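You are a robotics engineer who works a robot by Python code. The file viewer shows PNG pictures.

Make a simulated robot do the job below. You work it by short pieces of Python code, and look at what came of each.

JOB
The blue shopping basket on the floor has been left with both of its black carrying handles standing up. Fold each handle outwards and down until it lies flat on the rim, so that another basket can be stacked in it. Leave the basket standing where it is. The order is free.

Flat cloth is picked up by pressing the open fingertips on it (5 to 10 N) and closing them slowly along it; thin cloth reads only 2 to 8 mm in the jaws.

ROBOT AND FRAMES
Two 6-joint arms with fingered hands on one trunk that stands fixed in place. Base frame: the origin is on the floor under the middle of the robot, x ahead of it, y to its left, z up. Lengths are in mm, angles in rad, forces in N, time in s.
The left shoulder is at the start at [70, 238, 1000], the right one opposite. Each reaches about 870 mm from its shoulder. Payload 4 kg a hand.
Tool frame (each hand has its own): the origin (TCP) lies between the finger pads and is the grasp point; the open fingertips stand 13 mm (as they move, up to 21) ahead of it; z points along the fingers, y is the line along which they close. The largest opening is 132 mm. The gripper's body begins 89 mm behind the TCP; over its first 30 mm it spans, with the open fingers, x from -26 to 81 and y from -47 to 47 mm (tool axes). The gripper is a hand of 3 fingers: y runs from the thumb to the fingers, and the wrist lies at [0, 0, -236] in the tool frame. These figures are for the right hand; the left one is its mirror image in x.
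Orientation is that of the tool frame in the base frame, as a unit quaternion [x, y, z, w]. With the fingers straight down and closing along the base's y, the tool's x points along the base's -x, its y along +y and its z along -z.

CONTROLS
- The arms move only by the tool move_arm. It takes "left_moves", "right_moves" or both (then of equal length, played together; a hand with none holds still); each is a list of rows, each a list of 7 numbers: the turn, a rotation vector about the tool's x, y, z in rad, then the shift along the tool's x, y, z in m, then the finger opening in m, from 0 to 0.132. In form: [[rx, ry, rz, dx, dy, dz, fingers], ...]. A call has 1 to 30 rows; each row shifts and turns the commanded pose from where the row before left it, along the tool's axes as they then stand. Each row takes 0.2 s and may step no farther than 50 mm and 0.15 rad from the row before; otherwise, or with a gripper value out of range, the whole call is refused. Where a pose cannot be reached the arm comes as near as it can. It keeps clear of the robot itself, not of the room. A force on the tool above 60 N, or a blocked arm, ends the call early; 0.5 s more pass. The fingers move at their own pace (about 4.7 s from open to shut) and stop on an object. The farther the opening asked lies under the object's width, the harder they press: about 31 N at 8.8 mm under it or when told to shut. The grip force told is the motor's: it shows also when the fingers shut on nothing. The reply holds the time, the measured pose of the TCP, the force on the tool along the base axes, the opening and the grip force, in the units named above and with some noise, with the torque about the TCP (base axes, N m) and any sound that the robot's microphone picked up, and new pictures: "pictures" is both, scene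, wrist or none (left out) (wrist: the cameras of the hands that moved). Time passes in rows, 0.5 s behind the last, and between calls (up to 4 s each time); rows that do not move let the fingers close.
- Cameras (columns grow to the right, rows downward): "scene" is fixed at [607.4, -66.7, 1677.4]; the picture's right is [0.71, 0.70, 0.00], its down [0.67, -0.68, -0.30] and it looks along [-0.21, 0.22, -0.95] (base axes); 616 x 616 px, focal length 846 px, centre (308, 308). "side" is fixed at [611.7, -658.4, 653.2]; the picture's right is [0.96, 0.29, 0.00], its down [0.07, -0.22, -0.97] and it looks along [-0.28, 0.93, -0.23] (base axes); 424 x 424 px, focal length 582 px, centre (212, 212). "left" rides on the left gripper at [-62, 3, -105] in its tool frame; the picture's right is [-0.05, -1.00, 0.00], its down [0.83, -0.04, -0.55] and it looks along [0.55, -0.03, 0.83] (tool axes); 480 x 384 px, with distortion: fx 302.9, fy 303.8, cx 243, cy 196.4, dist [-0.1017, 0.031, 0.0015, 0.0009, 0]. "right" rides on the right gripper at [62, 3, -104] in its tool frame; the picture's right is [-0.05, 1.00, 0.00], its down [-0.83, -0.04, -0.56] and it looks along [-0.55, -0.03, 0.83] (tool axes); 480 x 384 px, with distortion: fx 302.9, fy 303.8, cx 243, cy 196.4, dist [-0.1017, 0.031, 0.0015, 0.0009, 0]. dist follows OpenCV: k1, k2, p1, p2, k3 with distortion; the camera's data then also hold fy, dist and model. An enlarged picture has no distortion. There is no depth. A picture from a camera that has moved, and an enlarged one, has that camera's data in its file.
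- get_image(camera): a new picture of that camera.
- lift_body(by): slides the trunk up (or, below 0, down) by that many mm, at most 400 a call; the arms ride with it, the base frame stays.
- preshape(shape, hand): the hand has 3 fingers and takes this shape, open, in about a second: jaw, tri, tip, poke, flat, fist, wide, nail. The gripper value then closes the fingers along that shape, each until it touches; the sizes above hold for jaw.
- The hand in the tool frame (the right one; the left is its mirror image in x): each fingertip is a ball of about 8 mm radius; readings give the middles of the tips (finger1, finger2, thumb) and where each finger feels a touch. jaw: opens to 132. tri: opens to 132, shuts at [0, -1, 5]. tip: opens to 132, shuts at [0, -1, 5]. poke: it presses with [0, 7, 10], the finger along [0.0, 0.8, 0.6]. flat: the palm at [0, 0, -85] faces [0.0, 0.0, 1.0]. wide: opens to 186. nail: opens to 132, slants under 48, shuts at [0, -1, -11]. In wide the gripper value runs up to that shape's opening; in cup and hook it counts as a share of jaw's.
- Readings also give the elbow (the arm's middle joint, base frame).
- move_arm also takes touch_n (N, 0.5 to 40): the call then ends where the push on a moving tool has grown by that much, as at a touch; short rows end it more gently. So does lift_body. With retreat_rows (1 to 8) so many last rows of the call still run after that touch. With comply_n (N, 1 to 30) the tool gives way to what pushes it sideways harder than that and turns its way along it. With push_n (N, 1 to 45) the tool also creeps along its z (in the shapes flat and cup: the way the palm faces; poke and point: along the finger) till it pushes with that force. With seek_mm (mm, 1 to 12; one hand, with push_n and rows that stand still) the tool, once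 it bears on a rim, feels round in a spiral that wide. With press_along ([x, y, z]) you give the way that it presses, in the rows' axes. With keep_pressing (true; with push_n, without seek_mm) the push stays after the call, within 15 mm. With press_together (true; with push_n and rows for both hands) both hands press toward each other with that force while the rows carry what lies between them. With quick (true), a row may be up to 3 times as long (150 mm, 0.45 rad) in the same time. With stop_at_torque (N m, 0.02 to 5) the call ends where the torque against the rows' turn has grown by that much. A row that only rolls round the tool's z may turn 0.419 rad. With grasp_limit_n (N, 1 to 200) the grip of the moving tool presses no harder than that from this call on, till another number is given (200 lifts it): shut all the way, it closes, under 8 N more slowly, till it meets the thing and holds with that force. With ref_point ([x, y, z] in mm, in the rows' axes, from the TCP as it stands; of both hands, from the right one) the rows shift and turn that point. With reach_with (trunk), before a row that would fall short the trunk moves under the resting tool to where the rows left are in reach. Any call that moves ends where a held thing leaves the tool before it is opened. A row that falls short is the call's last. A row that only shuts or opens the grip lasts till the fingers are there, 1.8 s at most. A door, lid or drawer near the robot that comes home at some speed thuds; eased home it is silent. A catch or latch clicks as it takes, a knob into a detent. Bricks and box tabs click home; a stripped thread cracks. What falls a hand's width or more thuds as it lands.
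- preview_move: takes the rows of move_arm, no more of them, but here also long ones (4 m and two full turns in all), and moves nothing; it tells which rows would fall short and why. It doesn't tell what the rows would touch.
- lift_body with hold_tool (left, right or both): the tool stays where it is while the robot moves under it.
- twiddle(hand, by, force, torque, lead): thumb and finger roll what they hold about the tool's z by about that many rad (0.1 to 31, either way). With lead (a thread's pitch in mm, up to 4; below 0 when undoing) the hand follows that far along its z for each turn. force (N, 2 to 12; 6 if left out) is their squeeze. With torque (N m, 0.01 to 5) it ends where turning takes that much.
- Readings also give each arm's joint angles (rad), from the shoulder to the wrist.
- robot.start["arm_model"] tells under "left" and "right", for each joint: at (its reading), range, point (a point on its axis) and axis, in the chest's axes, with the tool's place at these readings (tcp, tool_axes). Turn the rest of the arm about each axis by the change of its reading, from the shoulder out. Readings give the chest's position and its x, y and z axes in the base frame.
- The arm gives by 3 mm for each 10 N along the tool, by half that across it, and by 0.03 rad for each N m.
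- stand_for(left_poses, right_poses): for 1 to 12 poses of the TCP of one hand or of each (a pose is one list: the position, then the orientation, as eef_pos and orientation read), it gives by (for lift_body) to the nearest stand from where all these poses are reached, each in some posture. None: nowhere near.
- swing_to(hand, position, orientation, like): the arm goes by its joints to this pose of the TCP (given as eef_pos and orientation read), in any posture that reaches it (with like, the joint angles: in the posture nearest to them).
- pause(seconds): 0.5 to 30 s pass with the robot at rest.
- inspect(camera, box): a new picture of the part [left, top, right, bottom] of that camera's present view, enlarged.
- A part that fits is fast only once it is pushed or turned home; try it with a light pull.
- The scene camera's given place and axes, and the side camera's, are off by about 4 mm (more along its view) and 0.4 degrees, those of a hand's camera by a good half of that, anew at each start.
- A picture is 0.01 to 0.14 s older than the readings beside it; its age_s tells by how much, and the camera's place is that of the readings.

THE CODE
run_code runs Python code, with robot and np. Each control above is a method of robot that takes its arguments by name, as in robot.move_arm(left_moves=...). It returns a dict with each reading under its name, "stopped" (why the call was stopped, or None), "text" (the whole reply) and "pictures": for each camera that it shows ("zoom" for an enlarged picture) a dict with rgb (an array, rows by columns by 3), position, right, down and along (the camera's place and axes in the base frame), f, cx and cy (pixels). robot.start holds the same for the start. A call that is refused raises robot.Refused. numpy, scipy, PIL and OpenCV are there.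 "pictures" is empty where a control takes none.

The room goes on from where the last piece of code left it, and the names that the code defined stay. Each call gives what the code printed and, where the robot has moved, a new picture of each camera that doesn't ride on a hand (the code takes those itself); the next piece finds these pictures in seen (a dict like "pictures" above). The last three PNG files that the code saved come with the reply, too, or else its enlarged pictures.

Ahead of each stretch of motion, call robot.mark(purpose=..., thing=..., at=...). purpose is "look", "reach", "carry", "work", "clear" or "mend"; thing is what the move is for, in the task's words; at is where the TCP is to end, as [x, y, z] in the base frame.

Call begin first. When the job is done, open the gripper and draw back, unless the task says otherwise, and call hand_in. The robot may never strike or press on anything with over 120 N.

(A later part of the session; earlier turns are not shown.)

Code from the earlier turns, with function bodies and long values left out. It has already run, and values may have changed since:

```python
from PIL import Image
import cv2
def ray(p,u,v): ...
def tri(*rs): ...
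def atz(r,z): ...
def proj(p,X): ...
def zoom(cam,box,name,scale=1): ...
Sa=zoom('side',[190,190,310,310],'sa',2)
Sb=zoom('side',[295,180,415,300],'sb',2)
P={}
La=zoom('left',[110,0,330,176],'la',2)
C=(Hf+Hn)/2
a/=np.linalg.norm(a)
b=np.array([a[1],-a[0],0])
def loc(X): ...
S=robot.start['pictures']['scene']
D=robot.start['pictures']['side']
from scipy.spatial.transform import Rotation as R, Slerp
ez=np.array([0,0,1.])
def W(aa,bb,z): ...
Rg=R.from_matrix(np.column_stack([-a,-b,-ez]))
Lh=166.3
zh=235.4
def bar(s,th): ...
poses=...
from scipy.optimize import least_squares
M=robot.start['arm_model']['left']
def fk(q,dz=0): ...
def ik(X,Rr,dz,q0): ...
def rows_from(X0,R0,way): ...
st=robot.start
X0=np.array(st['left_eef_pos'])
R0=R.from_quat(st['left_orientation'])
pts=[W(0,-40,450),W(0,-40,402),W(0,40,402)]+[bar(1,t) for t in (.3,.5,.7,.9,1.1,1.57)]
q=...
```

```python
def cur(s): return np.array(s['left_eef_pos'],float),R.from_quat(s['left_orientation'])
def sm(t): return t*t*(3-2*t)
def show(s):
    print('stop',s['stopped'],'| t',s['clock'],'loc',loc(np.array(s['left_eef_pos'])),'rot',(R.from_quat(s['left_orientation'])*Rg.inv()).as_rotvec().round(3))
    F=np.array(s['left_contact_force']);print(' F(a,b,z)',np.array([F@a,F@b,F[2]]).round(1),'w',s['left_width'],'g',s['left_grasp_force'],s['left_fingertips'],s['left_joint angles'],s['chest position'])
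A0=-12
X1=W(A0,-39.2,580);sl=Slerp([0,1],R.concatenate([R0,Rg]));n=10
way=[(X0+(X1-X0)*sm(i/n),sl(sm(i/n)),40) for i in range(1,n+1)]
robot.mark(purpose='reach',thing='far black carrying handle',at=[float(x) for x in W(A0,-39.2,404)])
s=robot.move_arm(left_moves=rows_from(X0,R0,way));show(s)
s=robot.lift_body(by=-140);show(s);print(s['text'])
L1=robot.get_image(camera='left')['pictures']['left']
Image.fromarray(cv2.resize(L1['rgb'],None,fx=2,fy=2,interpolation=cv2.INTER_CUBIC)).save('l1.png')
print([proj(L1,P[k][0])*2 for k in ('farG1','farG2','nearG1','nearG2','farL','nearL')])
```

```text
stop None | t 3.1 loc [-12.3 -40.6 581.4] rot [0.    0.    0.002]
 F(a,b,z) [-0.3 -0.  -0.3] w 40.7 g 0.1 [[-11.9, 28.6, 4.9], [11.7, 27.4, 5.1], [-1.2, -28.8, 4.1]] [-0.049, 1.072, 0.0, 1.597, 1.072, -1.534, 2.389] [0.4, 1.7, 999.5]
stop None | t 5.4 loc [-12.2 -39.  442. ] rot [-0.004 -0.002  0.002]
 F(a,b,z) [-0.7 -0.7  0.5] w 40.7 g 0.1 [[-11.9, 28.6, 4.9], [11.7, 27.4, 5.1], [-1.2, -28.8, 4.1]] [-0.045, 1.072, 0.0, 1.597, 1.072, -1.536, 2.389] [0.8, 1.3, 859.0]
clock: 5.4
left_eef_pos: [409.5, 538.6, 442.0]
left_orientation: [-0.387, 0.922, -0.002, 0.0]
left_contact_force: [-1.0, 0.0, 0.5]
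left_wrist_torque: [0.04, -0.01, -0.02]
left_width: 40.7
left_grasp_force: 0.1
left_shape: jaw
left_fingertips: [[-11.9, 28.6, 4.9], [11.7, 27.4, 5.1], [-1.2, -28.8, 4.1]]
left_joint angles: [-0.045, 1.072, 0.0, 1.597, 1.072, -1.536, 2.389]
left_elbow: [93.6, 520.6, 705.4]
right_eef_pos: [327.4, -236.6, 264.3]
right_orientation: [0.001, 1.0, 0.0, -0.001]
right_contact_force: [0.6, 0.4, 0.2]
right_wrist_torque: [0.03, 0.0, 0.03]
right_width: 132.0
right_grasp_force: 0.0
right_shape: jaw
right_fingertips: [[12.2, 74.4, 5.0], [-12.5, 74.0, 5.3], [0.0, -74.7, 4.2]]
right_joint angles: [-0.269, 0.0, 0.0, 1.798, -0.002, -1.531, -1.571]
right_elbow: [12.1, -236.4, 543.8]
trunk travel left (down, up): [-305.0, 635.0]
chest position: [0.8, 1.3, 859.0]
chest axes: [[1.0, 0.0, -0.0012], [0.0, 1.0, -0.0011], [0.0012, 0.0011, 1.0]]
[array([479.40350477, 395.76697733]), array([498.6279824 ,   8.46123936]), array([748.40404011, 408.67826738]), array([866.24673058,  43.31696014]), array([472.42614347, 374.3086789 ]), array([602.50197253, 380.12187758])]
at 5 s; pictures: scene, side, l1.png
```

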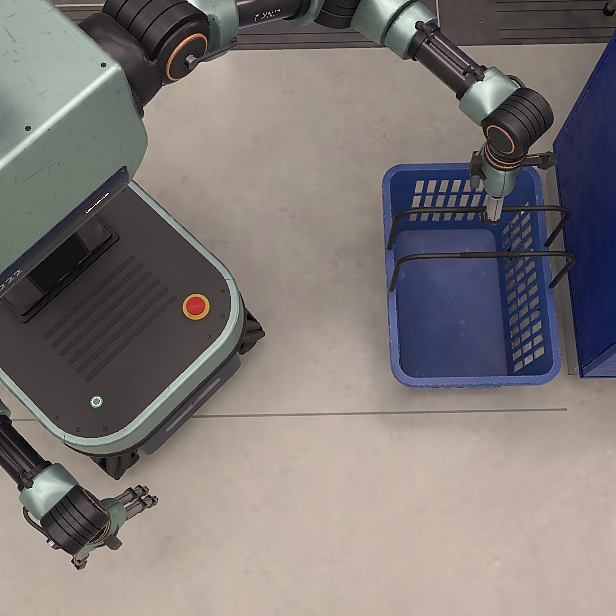

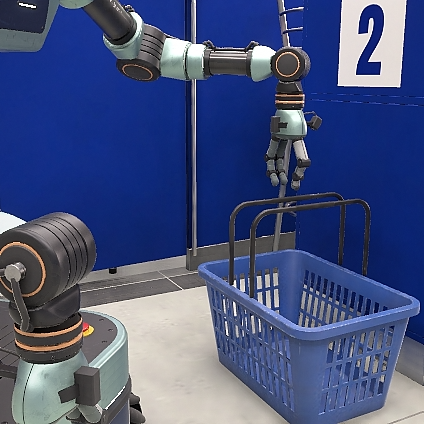

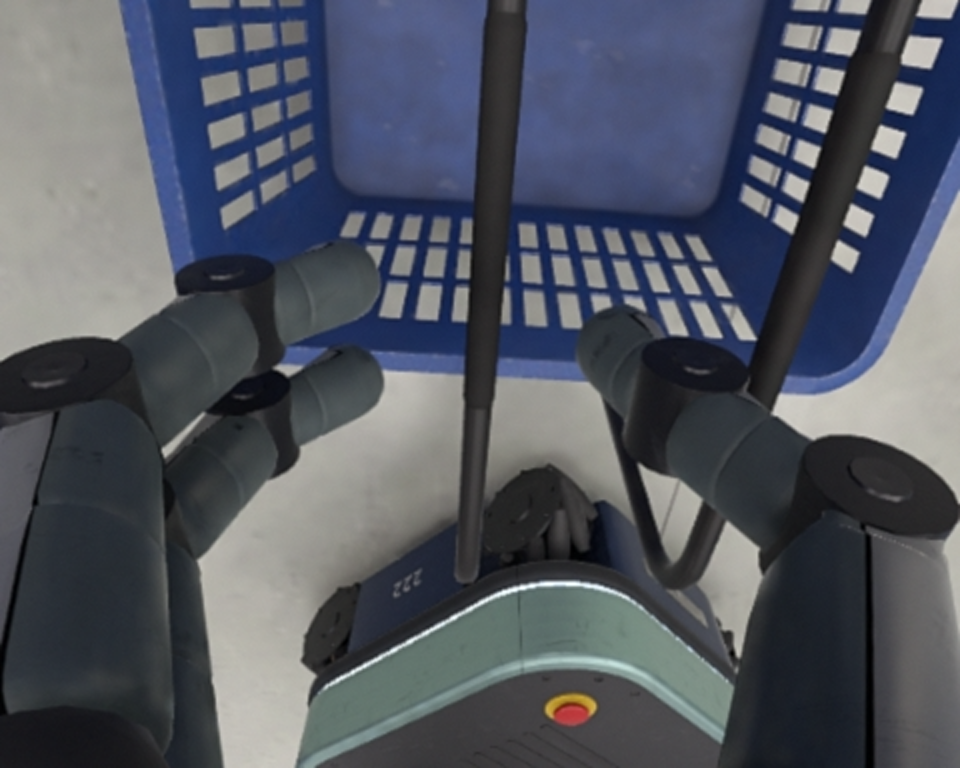

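```python
for nme,rs in dict(fG1=[ray(L1,479/2,404/2),ray(La,230,129)],fG1s=[ray(L1,479/2,404/2),ray(Sa,586,77)],fG2=[ray(L1,253,7),ray(Sb,105,120)],nG2=[ray(L1,877/2,27),ray(Sb,277,168)]).items():
    X,e=tri(*rs);print(nme,loc(X),e)
for uv in [(479,404),(506,14),(877,54),(764,385)]: print(loc(atz(ray(L1,uv[0]/2-.25,uv[1]/2-.25),402.5)))
print(loc(atz(ray(L1,474/2,100),402.5)),loc(atz(ray(L1,512/2,100),402.5)))
Sd=zoom('side',[250,140,330,220],'sd',2)
Xc,Rc=cur(s)
print([proj(Sd,Xc+Rc.apply(t)).round() for t in s['left_fingertips']],[ (2*proj(L1,Xc+Rc.apply(t))).round() for t in s['left_fingertips']])
```

```text
fG1 [-47.9 -37.7 405.4] [1.1, 1.1]
fG1s [-47.7 -37.5 403.3] [2.2, 2.2]
fG2 [ 48.9 -37.1 401.2] [1.3, 1.3]
nG2 [ 47.6  44.5 401.5] [1.1, 1.1]
[-50.2 -38.9 402.5]
[ 48.  -38.1 402.5]
[ 46.9  43.  402.5]
[-39.1  42.8 402.5]
[  8.4 -42.8 402.5] [  8.9 -33.8 402.5]
[array([347., 428.]), array([254., 439.]), array([474., 472.])] [array([343., 289.]), array([356., 389.]), array([625., 352.])]
at 5 s; pictures: sd.png
```

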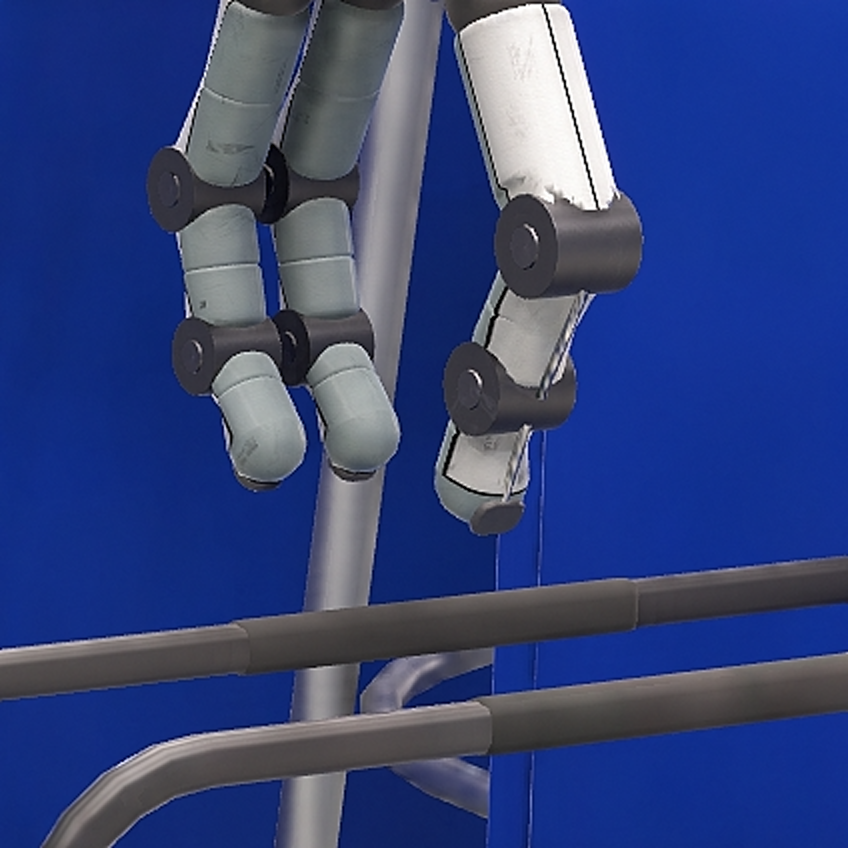

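```python
zh=236.3;Lh=166.4;hb={-1:-38.7,1:41.7}
def bar(sg,th,dz=0): return W(A0,hb[sg]+sg*Lh*np.sin(th),zh+Lh*np.cos(th)+dz)
Xc,Rc=cur(s);X1=bar(-1,0,3.4)
way=[(Xc+(X1-Xc)*sm(i/4),Rg,24) for i in range(1,5)]+[(X1,Rg,0)]+[(X1,Rg,0)]*2
s=robot.move_arm(left_moves=rows_from(Xc,Rc,way),grasp_limit_n=9,pictures='wrist');show(s);print(s['text'][:700])
L2=s['pictures']['left']
Image.fromarray(cv2.resize(L2['rgb'],None,fx=2,fy=2,interpolation=cv2.INTER_CUBIC)).save('l2.png')
Sd=zoom('side',[250,160,330,240],'sd',2)
```

```text
stop None | t 8.5 loc [-14.  -39.4 406. ] rot [ 0.007  0.003 -0.007]
 F(a,b,z) [1.4 1.  0.8] w 4.1 g 8.6 [[-12.0, 9.5, 5.3], [12.2, 9.5, 5.1], [-0.1, -10.5, 3.5]] [-0.024, 0.963, 0.0, 1.532, 0.955, -1.524, 2.327] [0.9, 1.4, 859.0]
clock: 8.5
left_eef_pos: [407.9, 537.6, 406.0]
left_orientation: [-0.383, 0.924, 0.004, 0.0]
left_contact_force: [1.7, 0.3, 0.8]
left_mean force: [-0.31, 0.16, 0.0]
left_wrist_torque: [0.0, -0.01, -0.02]
left_width: 4.1
left_grasp_force: 8.6
left_shape: jaw
left_fingertips: [[-12.0, 9.5, 5.3], [12.2, 9.5, 5.1], [-0.1, -10.5, 3.5]]
left_touch: [[-12.4, 3.9, 4.9], [12.0, 4.2, 4.7], [-0.1, -3.2, 3.9]]
left_joint angles: [-0.024, 0.963, 0.0, 1.532, 0.955, -1.524, 2.327]
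left_elbow: [96.1, 501.3, 674.2]
right_eef_pos: [327.6, -236.5, 263.9]
right_orientation: [0.001, 1.0, 0.0, -0.001]
right_contact_force: [-0.7, -0.1, 0.3]
right_mean force: [0.01, 0.02, 0.2]
right_wrist_torque: [-0.04, 0.02, 0.01
at 9 s; pictures: scene, side, l2.png, sd.png
```

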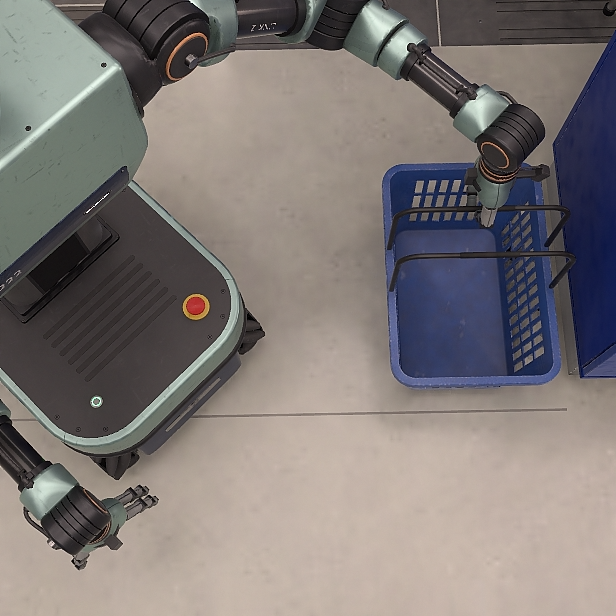

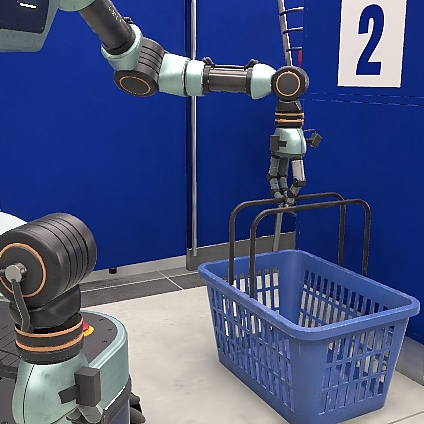

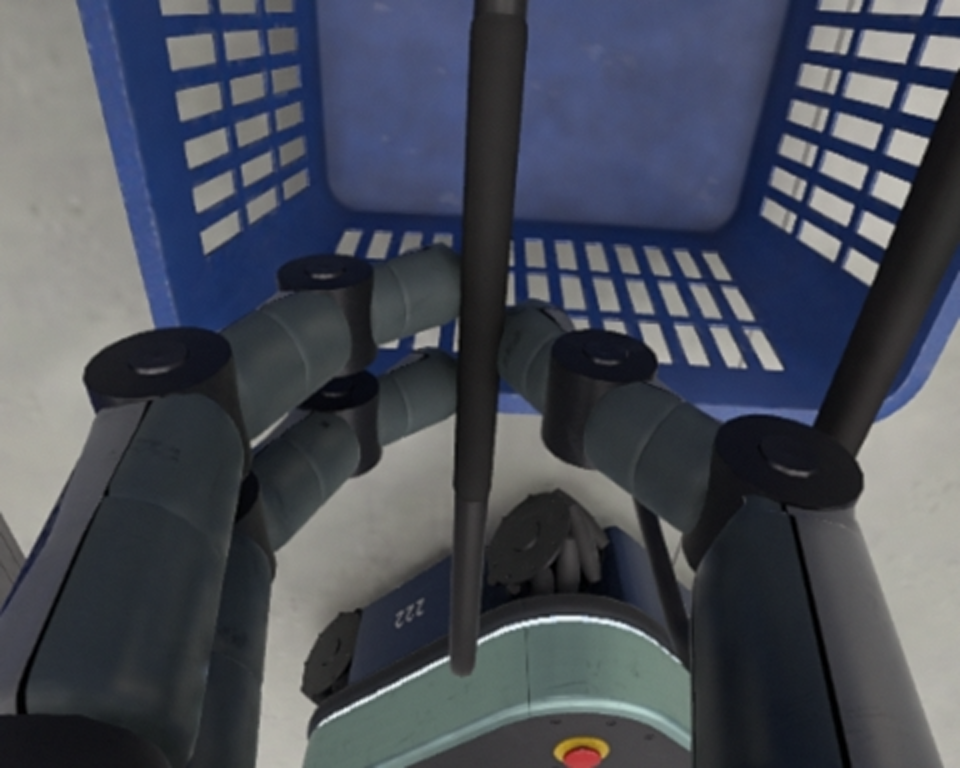

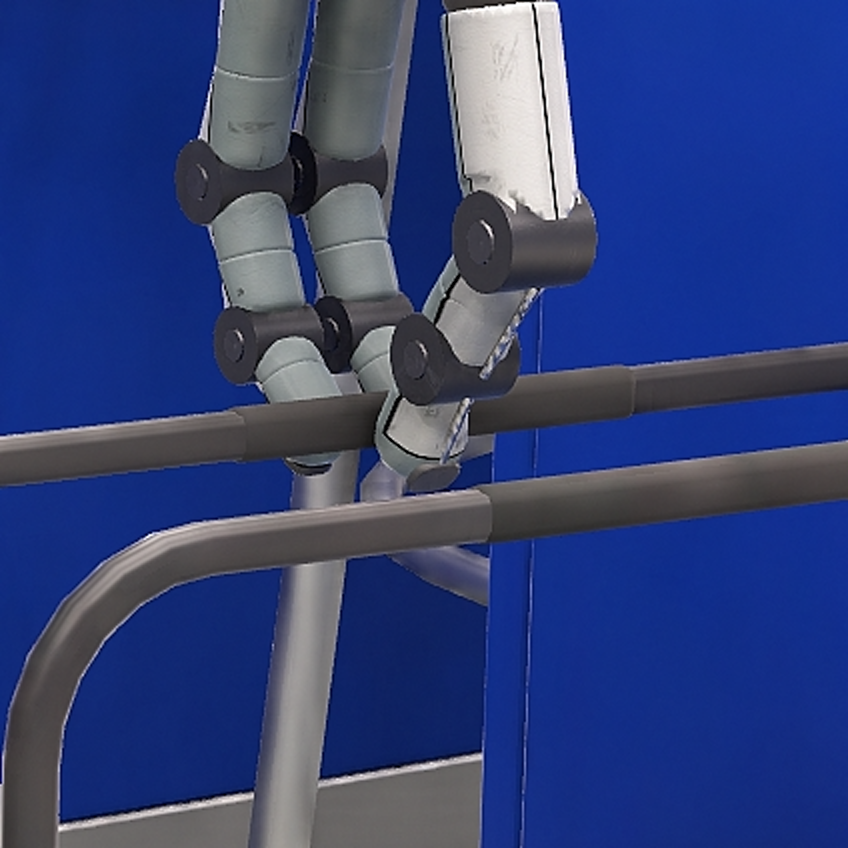

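```python
def arc(sg,t0,t1,n,ease=True):
    ts=[t0+(t1-t0)*(0.5*sm(i/n)+0.5*i/n if ease else i/n) for i in range(1,n+1)]
    return rows_from(bar(sg,t0,3.4),Rg,[(bar(sg,t,3.4),Rg,0) for t in ts])
print(robot.preview_move(left_moves=arc(-1,0,np.pi/2,20))['text'])
robot.mark(purpose='work',thing='far black carrying handle',at=[float(x) for x in bar(-1,np.pi/2,3.4)])
s=robot.move_arm(left_moves=arc(-1,0,np.radians(40),11),pictures='wrist');show(s);print(s.get('left_touch'))
def wr(s,name='l2'):
    p=s['pictures']['left']
    Image.fromarray(cv2.resize(p['rgb'],None,fx=2,fy=2,interpolation=cv2.INTER_CUBIC)).save(name+'.png');return p
L3=wr(s)
```

```text
every row is in reach
left fingertips at the last pose, as now bent (base frame): [[292.0, 671.0, 235.0], [276.0, 654.0, 235.0], [299.0, 648.0, 236.0]]
stop None | t 11.2 loc [ -13.5 -145.5  367.3] rot [ 0.01   0.002 -0.007]
 F(a,b,z) [-0.3 -0.4 -0.3] w 3.6 g 9.8 [[-11.6, 9.0, 5.5], [12.5, 8.7, 5.2], [-0.1, -10.5, 3.5]] [-0.372, 1.208, 0.0, 1.417, 1.26, -1.147, 2.203] [0.7, 1.6, 859.0]
[[-11.9, 4.1, 0.9], [11.0, 3.7, 1.0], [-0.2, -3.0, 1.4]]
at 11 s; pictures: scene, side, l2.png
```

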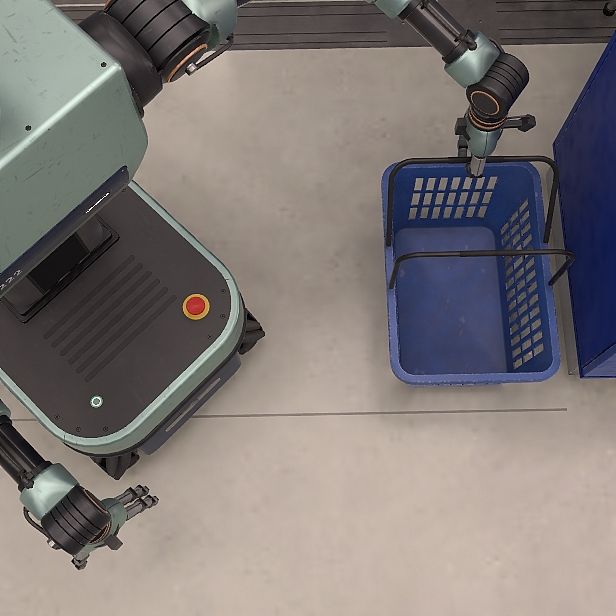

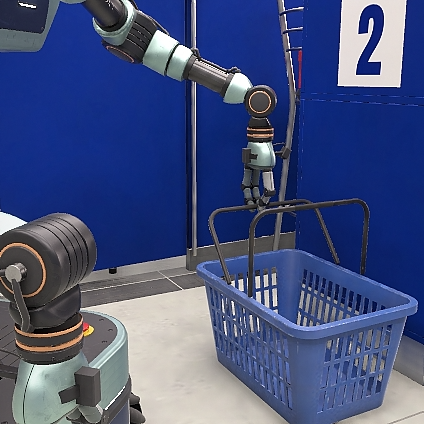

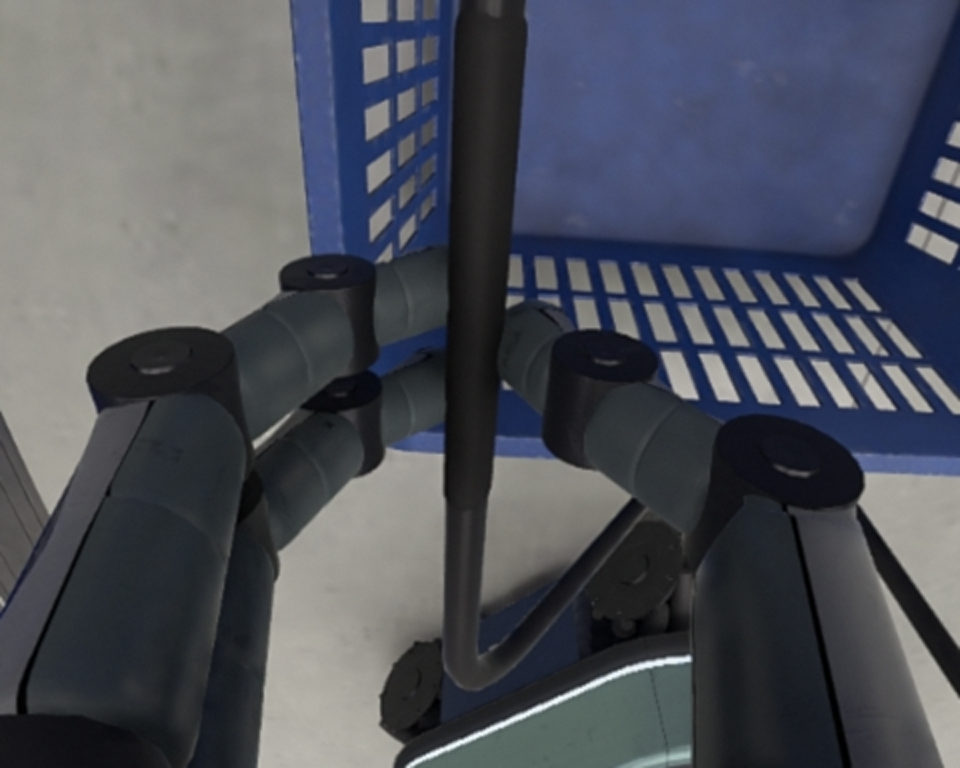

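```python
Z1b=zoom('scene',[360,150,610,400],'z1')
Sa2=zoom('side',[190,190,310,310],'sa',2)
Sb2=zoom('side',[295,180,415,300],'sb',2)
print(s['left_wrist_torque'],s['left_contact_force'])
```

```text
[-0.02, 0.01, -0.01] [-0.5, 0.1, -0.3]
at 11 s; pictures: z1.png, sa.png, sb.png
```

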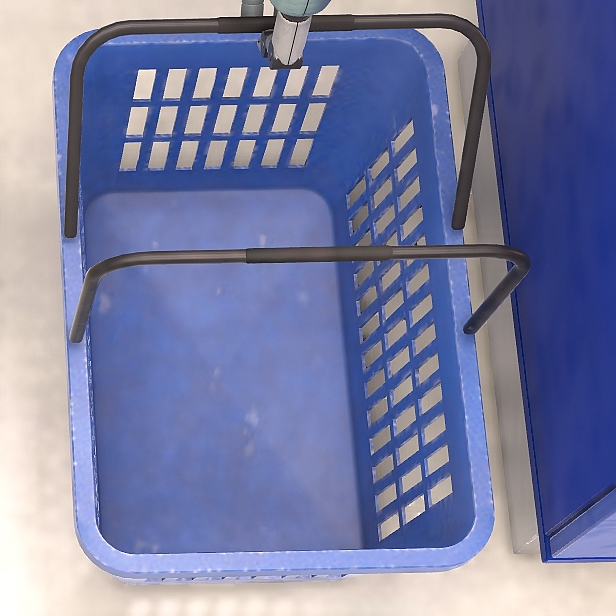

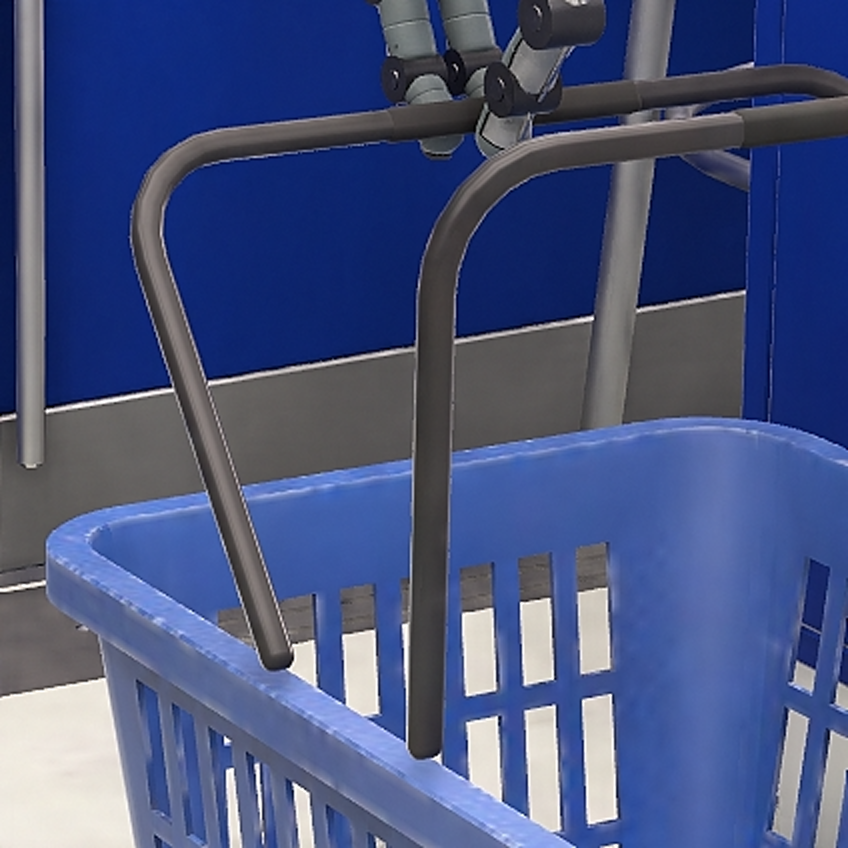

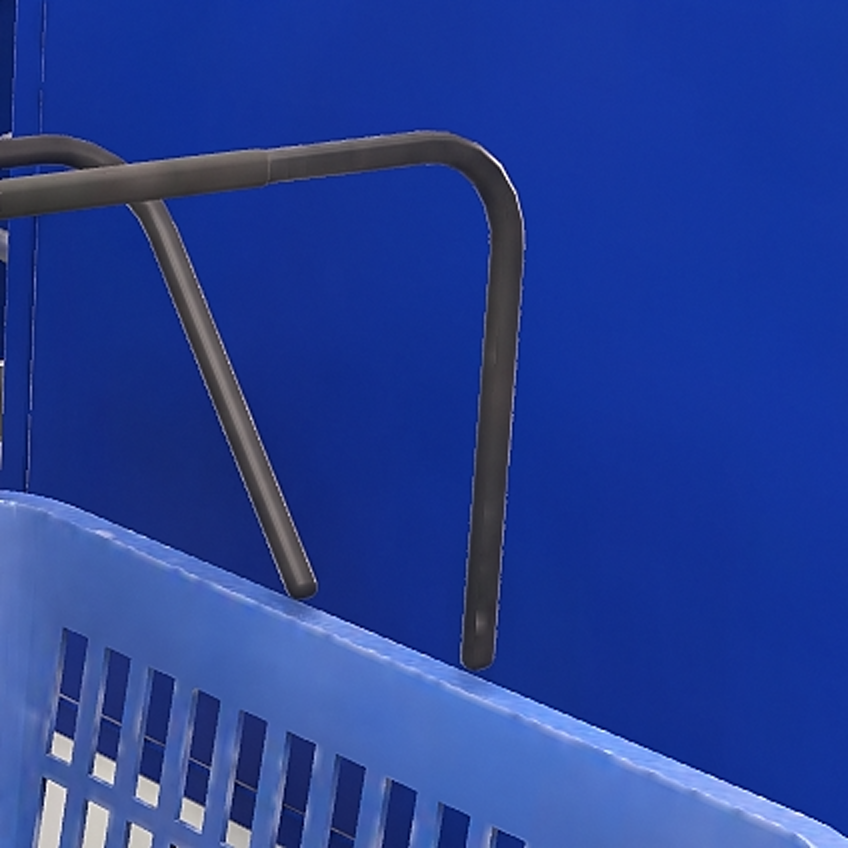

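```python
Q={}
Q['farL']=tri(ray(Z1b,70,233),ray(Sa2,276,655))
Q['nearL']=tri(ray(Z1b,76,338),ray(Sa2,425,745))
Q['farR']=tri(ray(Z1b,459,225),ray(Sb2,301,586))
Q['nearR']=tri(ray(Z1b,470,330),ray(Sb2,477,657))
Q['farG1']=tri(ray(Z1b,218,26),ray(Sa2,390,125))
Q['farG2']=tri(ray(Z1b,354,22),ray(Sa2,637,96))
Q['nearG1']=tri(ray(Z1b,246,256),ray(Sa2,741,129))
Q['nearG2']=tri(ray(Z1b,393,253),ray(Sb2,267,166))
for k,v in Q.items(): print(k,loc(v[0]),v[1],loc(P[k][0]))
# bar in the hand: from sleeve length/width in hand pictures
for p,uvs in ((L2,[(499,14),(471,499)]),(L3,[(493,14),(467,503)])):
    for z in ((402.7,) if p is L2 else (364,368,372)):
        print(z,[loc(atz(ray(p,u/2,v/2),z)) for u,v in uvs])
print([loc(atz(ray(L3,u/2,v/2),230.5)) for u,v in [(297,100),(330,100),(307,220),(340,220)]])
```

```text
farL [-145.8  -46.9  236.6] [1.4, 1.4] [-144.6  -39.7  236.6]
nearL [-145.5   35.3  236.4] [1.2, 1.2] [-144.9   39.7  235.8]
farR [144.7 -48.4 234.2] [2.1, 2.1] [144.8 -39.9 234.6]
nearR [144.   34.7 235. ] [2.2, 2.2] [144.8  39.9 234.8]
farG1 [ -48.3 -147.3  366.6] [3.0, 3.0] [-47.7 -38.7 402.3]
farG2 [  47.5 -148.5  365.9] [3.6, 3.6] [ 48.8 -39.5 401. ]
nearG1 [-48.4  38.2 401.8] [2.8, 2.8] [-48.   41.1 402.1]
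nearG2 [ 47.9  37.6 401.3] [2.6, 2.6] [ 48.6  40.6 401.3]
402.7 [array([ 48.4, -39.4, 402.7]), array([-53.8, -40.4, 402.7])]
364 [array([  46.8, -147.1,  364. ]), array([ -56.7, -148.1,  364. ])]
368 [array([  46.8, -147.1,  368. ]), array([ -52.9, -148.1,  368. ])]
372 [array([  46.9, -147.1,  372. ]), array([ -49. , -148.1,  372. ])]
[array([  15.1, -218.2,  230.5]), array([  15.4, -205.7,  230.5]), array([ -31. , -218.9,  230.5]), array([ -30.6, -205.2,  230.5])]
at 11 s; pictures: none, as the robot has not moved
```

```python
zh=232.3;Lh=170.1;hb={-1:-43.6,1:36.8}
t0=np.arctan2(103.9,134.6)
s=robot.move_arm(left_moves=arc(-1,t0,np.radians(83),12),pictures='wrist');show(s);print(s.get('left_touch'))
L4=wr(s,'l4')
if s['stopped'] is None and np.linalg.norm(s['left_contact_force'])<4:
    s=robot.move_arm(left_moves=arc(-1,np.radians(83),np.radians(89),6,False),touch_n=3,pictures='wrist');show(s);print(s.get('left_touch'))
    L5=wr(s,'l5')
print([ln for ln in s['text'].split('\n') if 'sound' in ln or 'heard' in ln])
Sa3=zoom('side',[185,205,305,325],'sa',2)
```

```text
stop stopped in row 10 (left hand): the held thing left the tool; the commanded pose is now the measured one | t 13.4 loc [ -11.4 -206.6  277.4] rot [ 0.006  0.002 -0.005]
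 F(a,b,z) [-0.1 -0.1  0.2] w 1.2 g 8.6 [[-12.3, 4.1, 2.7], [11.6, 3.8, 2.7], [0.3, -3.9, 2.0]] [-0.201, 0.956, 0.0, 1.026, 1.121, -1.086, 1.864] [0.6, 1.5, 859.0]
None
[]
at 13 s; pictures: scene, side, l4.png, sa.png
```

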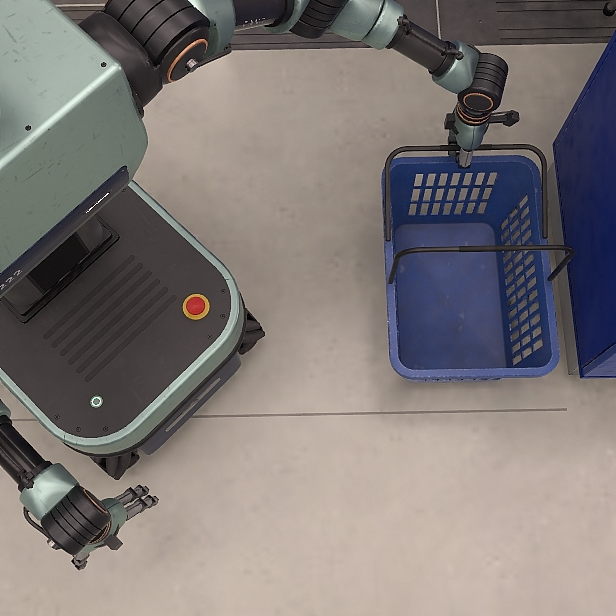

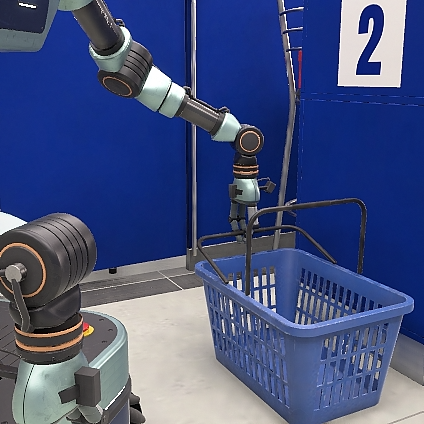

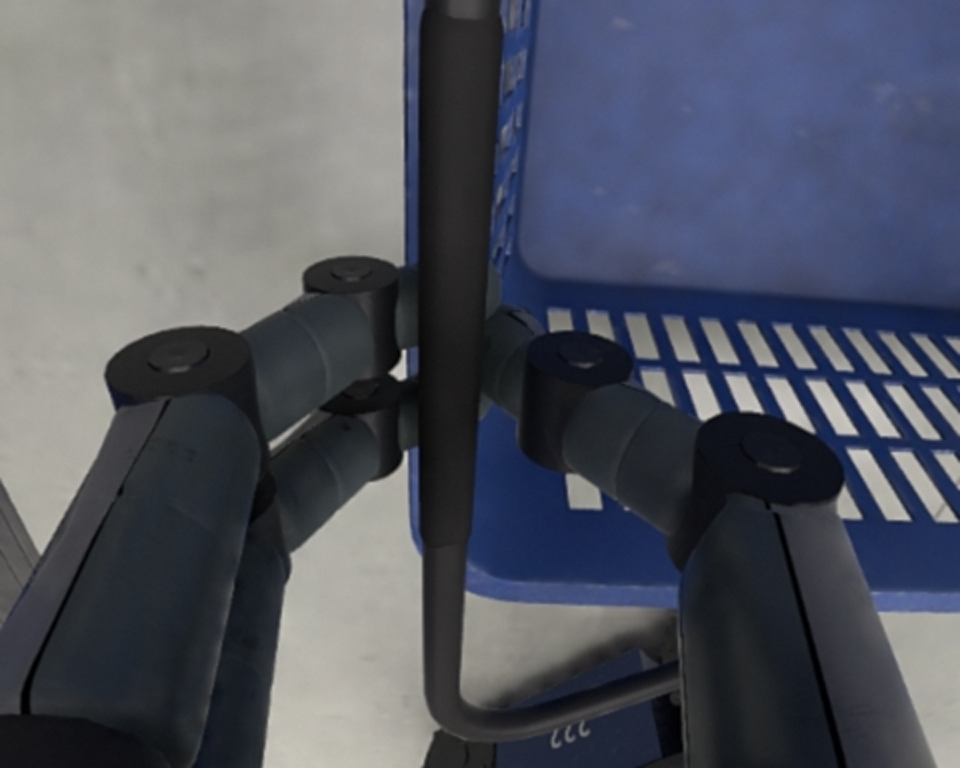

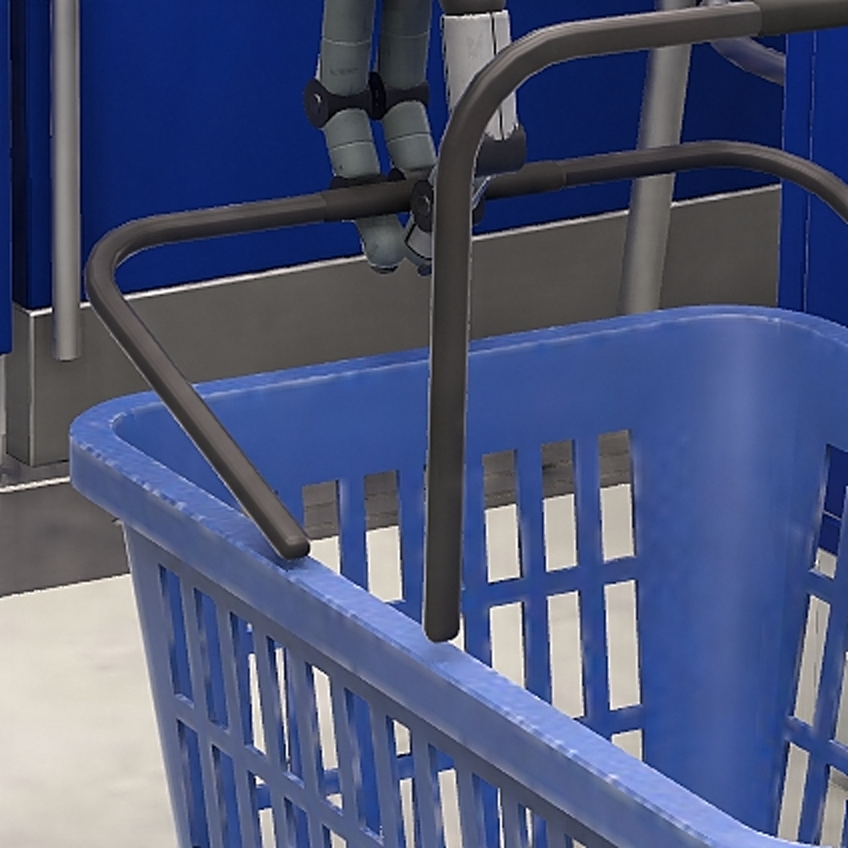

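```python
Z1c=zoom('scene',[360,135,610,385],'z1')
Sb3=zoom('side',[295,180,415,300],'sb',2)
for z in (290,295,300): print(z,[loc(atz(ray(L4,u/2,v/2),z)) for u,v in [(463,16),(446,545)]])
print([loc(atz(ray(L4,u/2,v/2),228)) for u,v in [(404,100),(408,480)]])
```

```text
290 [array([  48.7, -212.6,  290. ]), array([ -52.7, -213.9,  290. ])]
295 [array([  48.7, -212.4,  295. ]), array([ -47.2, -213.7,  295. ])]
300 [array([  48.8, -212.2,  300. ]), array([ -41.7, -213.4,  300. ])]
[array([  29.5, -228.5,  228. ]), array([ -89.6, -230.4,  228. ])]
at 13 s; pictures: z1.png, sb.png
```

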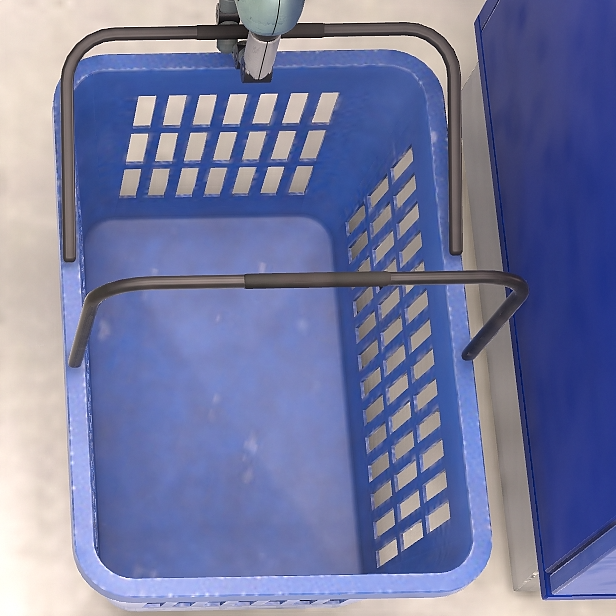

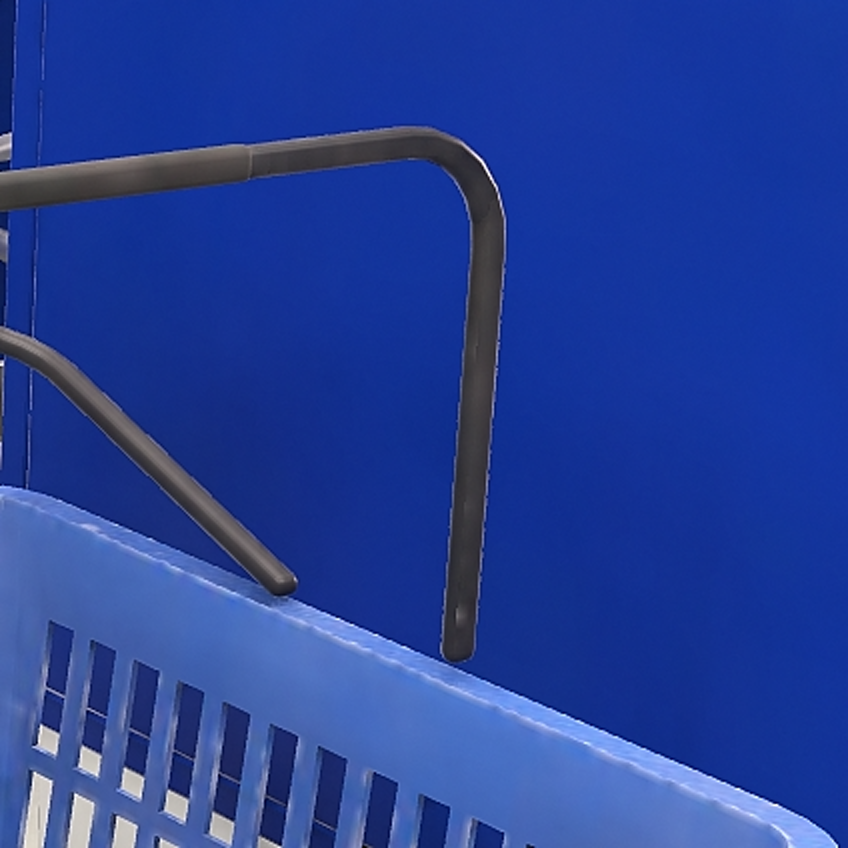

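```python
Q={}
Q['farL']=tri(ray(Z1c,69,257),ray(Sa3,293,545))
Q['nearL']=tri(ray(Z1c,74,362),ray(Sa3,441,628))
Q['farR']=tri(ray(Z1c,456,250),ray(Sb3,283,583))
Q['nearR']=tri(ray(Z1c,467,355),ray(Sb3,457,650))
Q['farG1']=tri(ray(Z1c,197,33),ray(Sa3,324,206))
Q['farG2']=tri(ray(Z1c,325,30),ray(Sa3,564,174))
Q['nearG1']=tri(ray(Z1c,244,281),ray(Sa3,757,18))
Q['nearG2']=tri(ray(Z1c,390,278),ray(Sb3,250,161))
for k,v in Q.items(): print(k,loc(v[0]),v[1],loc(P[k][0]))
```

```text
farL [-145.7  -58.2  234.3] [1.5, 1.5] [-144.6  -39.7  236.6]
nearL [-146.2   25.5  236.5] [1.6, 1.6] [-144.9   39.7  235.8]
farR [144.5 -58.2 232.6] [2.8, 2.8] [144.8 -39.9 234.6]
nearR [143.2  25.7 234.8] [2.8, 2.8] [144.8  39.9 234.8]
farG1 [ -47.1 -212.2  289.1] [3.0, 3.0] [-47.7 -38.7 402.3]
farG2 [  49.  -212.9  288.1] [3.8, 3.8] [ 48.8 -39.5 401. ]
nearG1 [-49.   29.8 401.7] [2.9, 2.9] [-48.   41.1 402.1]
nearG2 [ 47.2  29.7 401.5] [3.3, 3.3] [ 48.6  40.6 401.3]
at 13 s; pictures: none, as the robot has not moved
```

```python
hb={-1:-53.0,1:27.2};Lh=170.;A0=-11.5
Xc,Rc=cur(s)
Xa=W(A0,-212.7,279);Xb=W(A0,-212.7,313)
way=[(Xc+(Xa-Xc)*i/4,Rg,22) for i in range(1,5)]+[(Xa+(Xb-Xa)*sm(i/5),Rg,22) for i in range(1,6)]+[(Xb,Rg,0)]
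robot.mark(purpose='mend',thing='far black carrying handle',at=[float(x) for x in Xb])
s=robot.move_arm(left_moves=rows_from(Xc,Rc,way),pictures='wrist');show(s);print(s.get('left_touch'))
L5=wr(s,'l5')
Sa4=zoom('side',[185,205,305,325],'sa',2)
```

```text
stop None | t 16.8 loc [ -12.5 -212.7  313.5] rot [ 0.003 -0.001 -0.003]
 F(a,b,z) [ 0.  -0.4  0.3] w 0.0 g 8.9 [[-12.0, 4.9, 4.6], [12.6, 5.3, 4.9], [-0.4, -4.8, 3.9]] [-0.342, 1.091, 0.0, 1.155, 1.264, -1.065, 1.943] [0.5, 1.5, 859.0]
None
at 17 s; pictures: scene, side, l5.png, sa.png
```

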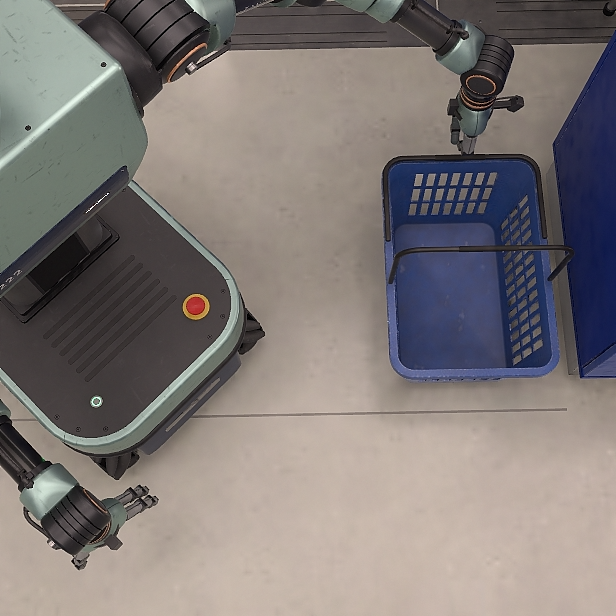

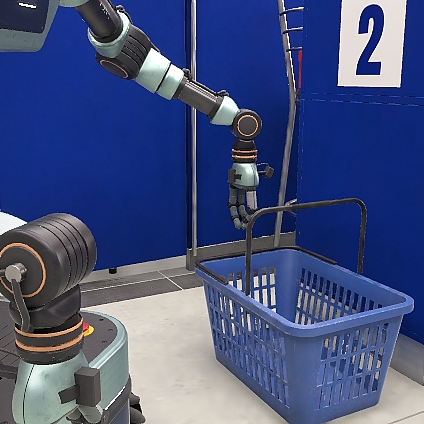

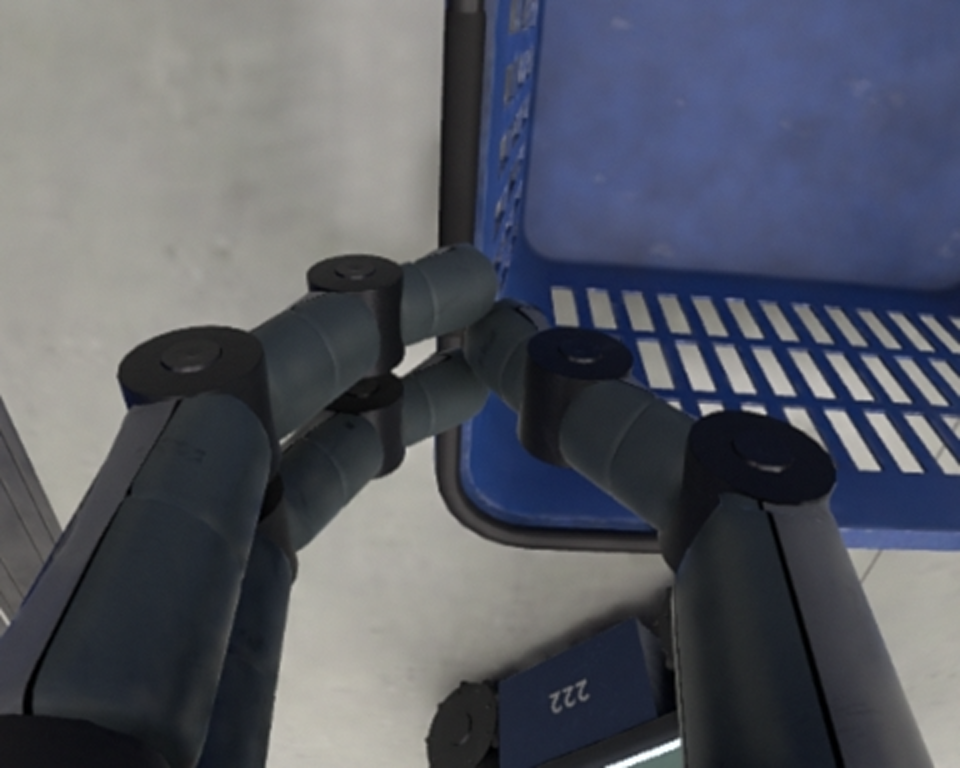

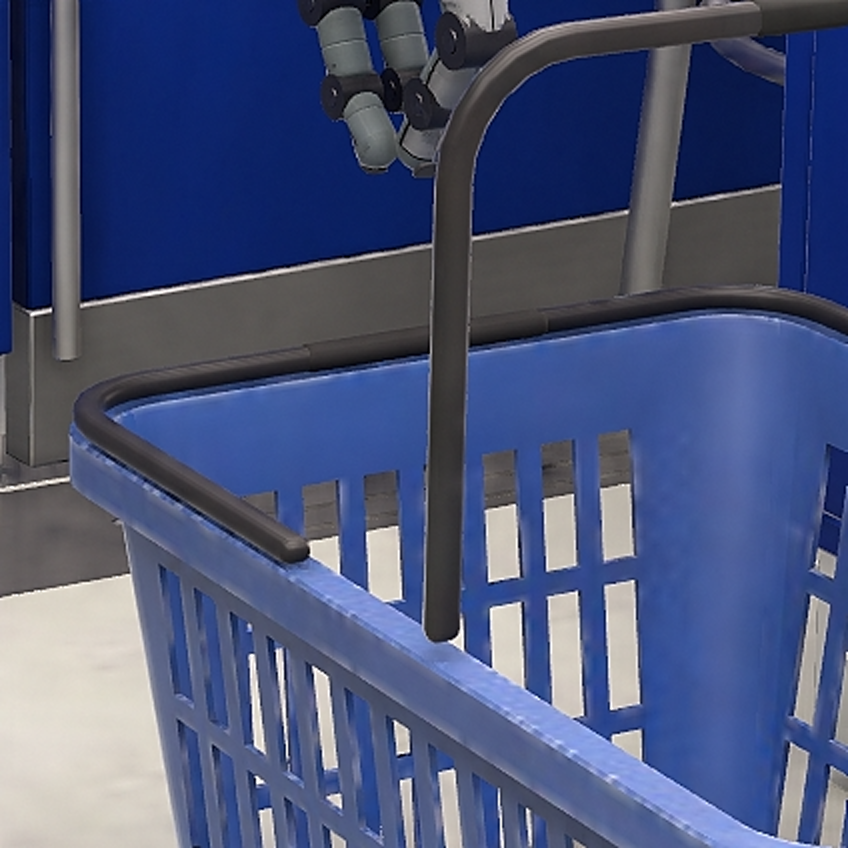

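```python
print([k for k in s.keys() if k not in robot.start.keys()])
Xc,Rc=cur(s)
Xe=W(A0,31.3,455);Xm=W(A0,-170,462);n=11
way=[]
for i in range(1,n+1):
    t=0.7*sm(i/n)+0.3*i/n; way.append(((1-t)**2*Xc+2*t*(1-t)*Xm+t*t*Xe,Rg,28))
rows=rows_from(Xc,Rc,way);print(max(np.linalg.norm(r[3:6]) for r in rows),[tuple(loc(w[0])[1:]) for w in way])
pv=robot.preview_move(left_moves=rows)['text'];print(pv)
q=s['left_joint angles']
for t in (0,.3,.6,.9,1.2,1.4):
    q,e=ik(bar(1,t,-17),Rg,-210,q);print(q.round(2),round(e,1))
if 'every row' in pv:
    robot.mark(purpose='reach',thing='near black carrying handle',at=[float(x) for x in W(A0,31.3,385)])
    s=robot.move_arm(left_moves=rows,pictures='wrist');show(s)
    L6=wr(s,'l6');print([proj(L6,W(aa,31.3,402.7))*2 for aa in (-49,47)])
```

```text
["left joints allow a turn about the tool's z of"]
0.03589648274763082 [(np.float64(-208.7), np.float64(326.1)), (np.float64(-200.7), np.float64(345.7)), (np.float64(-187.8), np.float64(368.9)), (np.float64(-169.2), np.float64(392.5)), (np.float64(-144.7), np.float64(413.9)), (np.float64(-114.8), np.float64(431.2)), (np.float64(-81.1), np.float64(443.6)), (np.float64(-46.1), np.float64(451.1)), (np.float64(-13.1), np.float64(454.5)), (np.float64(14.1), np.float64(455.3)), (np.float64(31.3), np.float64(455.0))]
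left hand would fall short: row 5 (row 5: the arm can't take that pose from this posture; short by 33.0 mm and 0.0 rad; another posture of the arm reaches the last pose; with reach_with the robot looks for a place from which the rows are in reach)
left fingertips at the last pose, as now bent (base frame): [[466.0, 502.0, 450.0], [449.0, 485.0, 450.0], [464.0, 487.0, 451.0]]
[ 0.21  0.8   0.    1.56  0.8  -1.77  2.36] 0.0
[ 0.34  0.62  0.    1.49  0.61 -1.84  2.31] 0.0
[ 0.43  0.47  0.    1.36  0.44 -1.81  2.27] 0.0
[ 0.5   0.35  0.    1.19  0.31 -1.71  2.23] 0.0
[ 0.56  0.28  0.    0.97  0.23 -1.56  2.21] 0.0
[ 0.62  0.24  0.    0.79  0.2  -1.43  2.19] 0.0
at 17 s; pictures: scene, side
```

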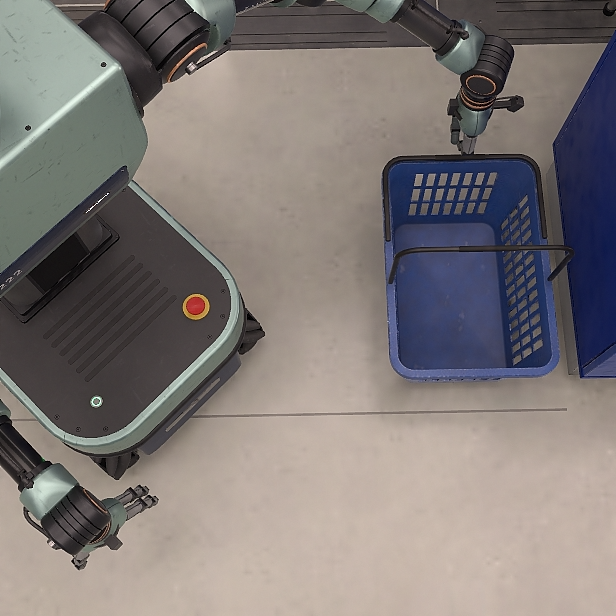

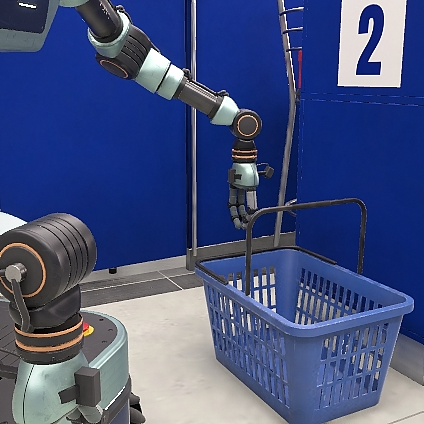

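```python
Xm=W(A0,-60,455)
way=[]
for i in range(1,n+1):
    t=0.7*sm(i/n)+0.3*i/n; way.append(((1-t)**2*Xc+2*t*(1-t)*Xm+t*t*Xe,Rg,28))
rows=rows_from(Xc,Rc,way)
q=s['left_joint angles']
for w in way:
    q,e=ik(w[0],Rg,-140,q);print(loc(w[0]),q.round(2),round(e,1))
pv=robot.preview_move(left_moves=rows)['text'];print(pv)
if 'every row' in pv:
    robot.mark(purpose='reach',thing='near black carrying handle',at=[float(x) for x in W(A0,31.3,385)])
    s=robot.move_arm(left_moves=rows,pictures='wrist');show(s)
    L6=wr(s,'l6');print([proj(L6,W(aa,31.3,402.7))*2 for aa in (-49,47)])
```

```text
[ -12.4 -199.5  325.6] [-0.35  1.11  0.    1.21  1.26 -1.09  2.  ] 0.0
[ -12.3 -178.2  344.3] [-0.37  1.16  0.    1.3   1.27 -1.11  2.08] 0.0
[ -12.1 -151.4  366.6] [-0.36  1.2   0.    1.39  1.27 -1.15  2.18] 0.0
[ -12.  -121.4  389.5] [-0.32  1.21  0.    1.47  1.24 -1.22  2.26] 0.0
[-11.8 -90.5 410.4] [-0.22  1.17  0.    1.52  1.18 -1.33  2.32] 0.0
[-11.7 -60.6 427.8] [-0.11  1.1   0.    1.56  1.11 -1.46  2.35] 0.0
[-11.6 -33.3 440.6] [-0.01  1.02  0.    1.58  1.02 -1.57  2.37] 0.0
[-11.5  -9.7 448.8] [ 0.08  0.94  0.    1.58  0.94 -1.66  2.37] 0.0
[-11.5   9.4 453.1] [ 0.15  0.87  0.    1.58  0.87 -1.72  2.37] 0.0
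[-11.5  23.2 454.7] [ 0.19  0.82  0.    1.57  0.82 -1.76  2.36] 0.0
[-11.5  31.3 455. ] [ 0.22  0.79  0.    1.56  0.79 -1.78  2.35] 0.0
every row is in reach
left fingertips at the last pose, as now bent (base frame): [[466.0, 502.0, 449.0], [449.0, 485.0, 449.0], [465.0, 487.0, 450.0]]
stop None | t 19.5 loc [-10.5  31.6 455.4] rot [ 0.003 -0.001 -0.003]
 F(a,b,z) [-0.6 -0.7  0.5] w 29.0 g 0.1 [[-11.6, 22.2, 5.1], [12.2, 22.0, 5.4], [0.6, -22.7, 3.3]] [0.213, 0.798, 0.0, 1.569, 0.794, -1.782, 2.36] [1.0, 1.2, 859.0]
[array([477.62555085, 375.6462853 ]), array([496.29139354,  21.68540554])]
at 19 s; pictures: scene, side, l6.png
```

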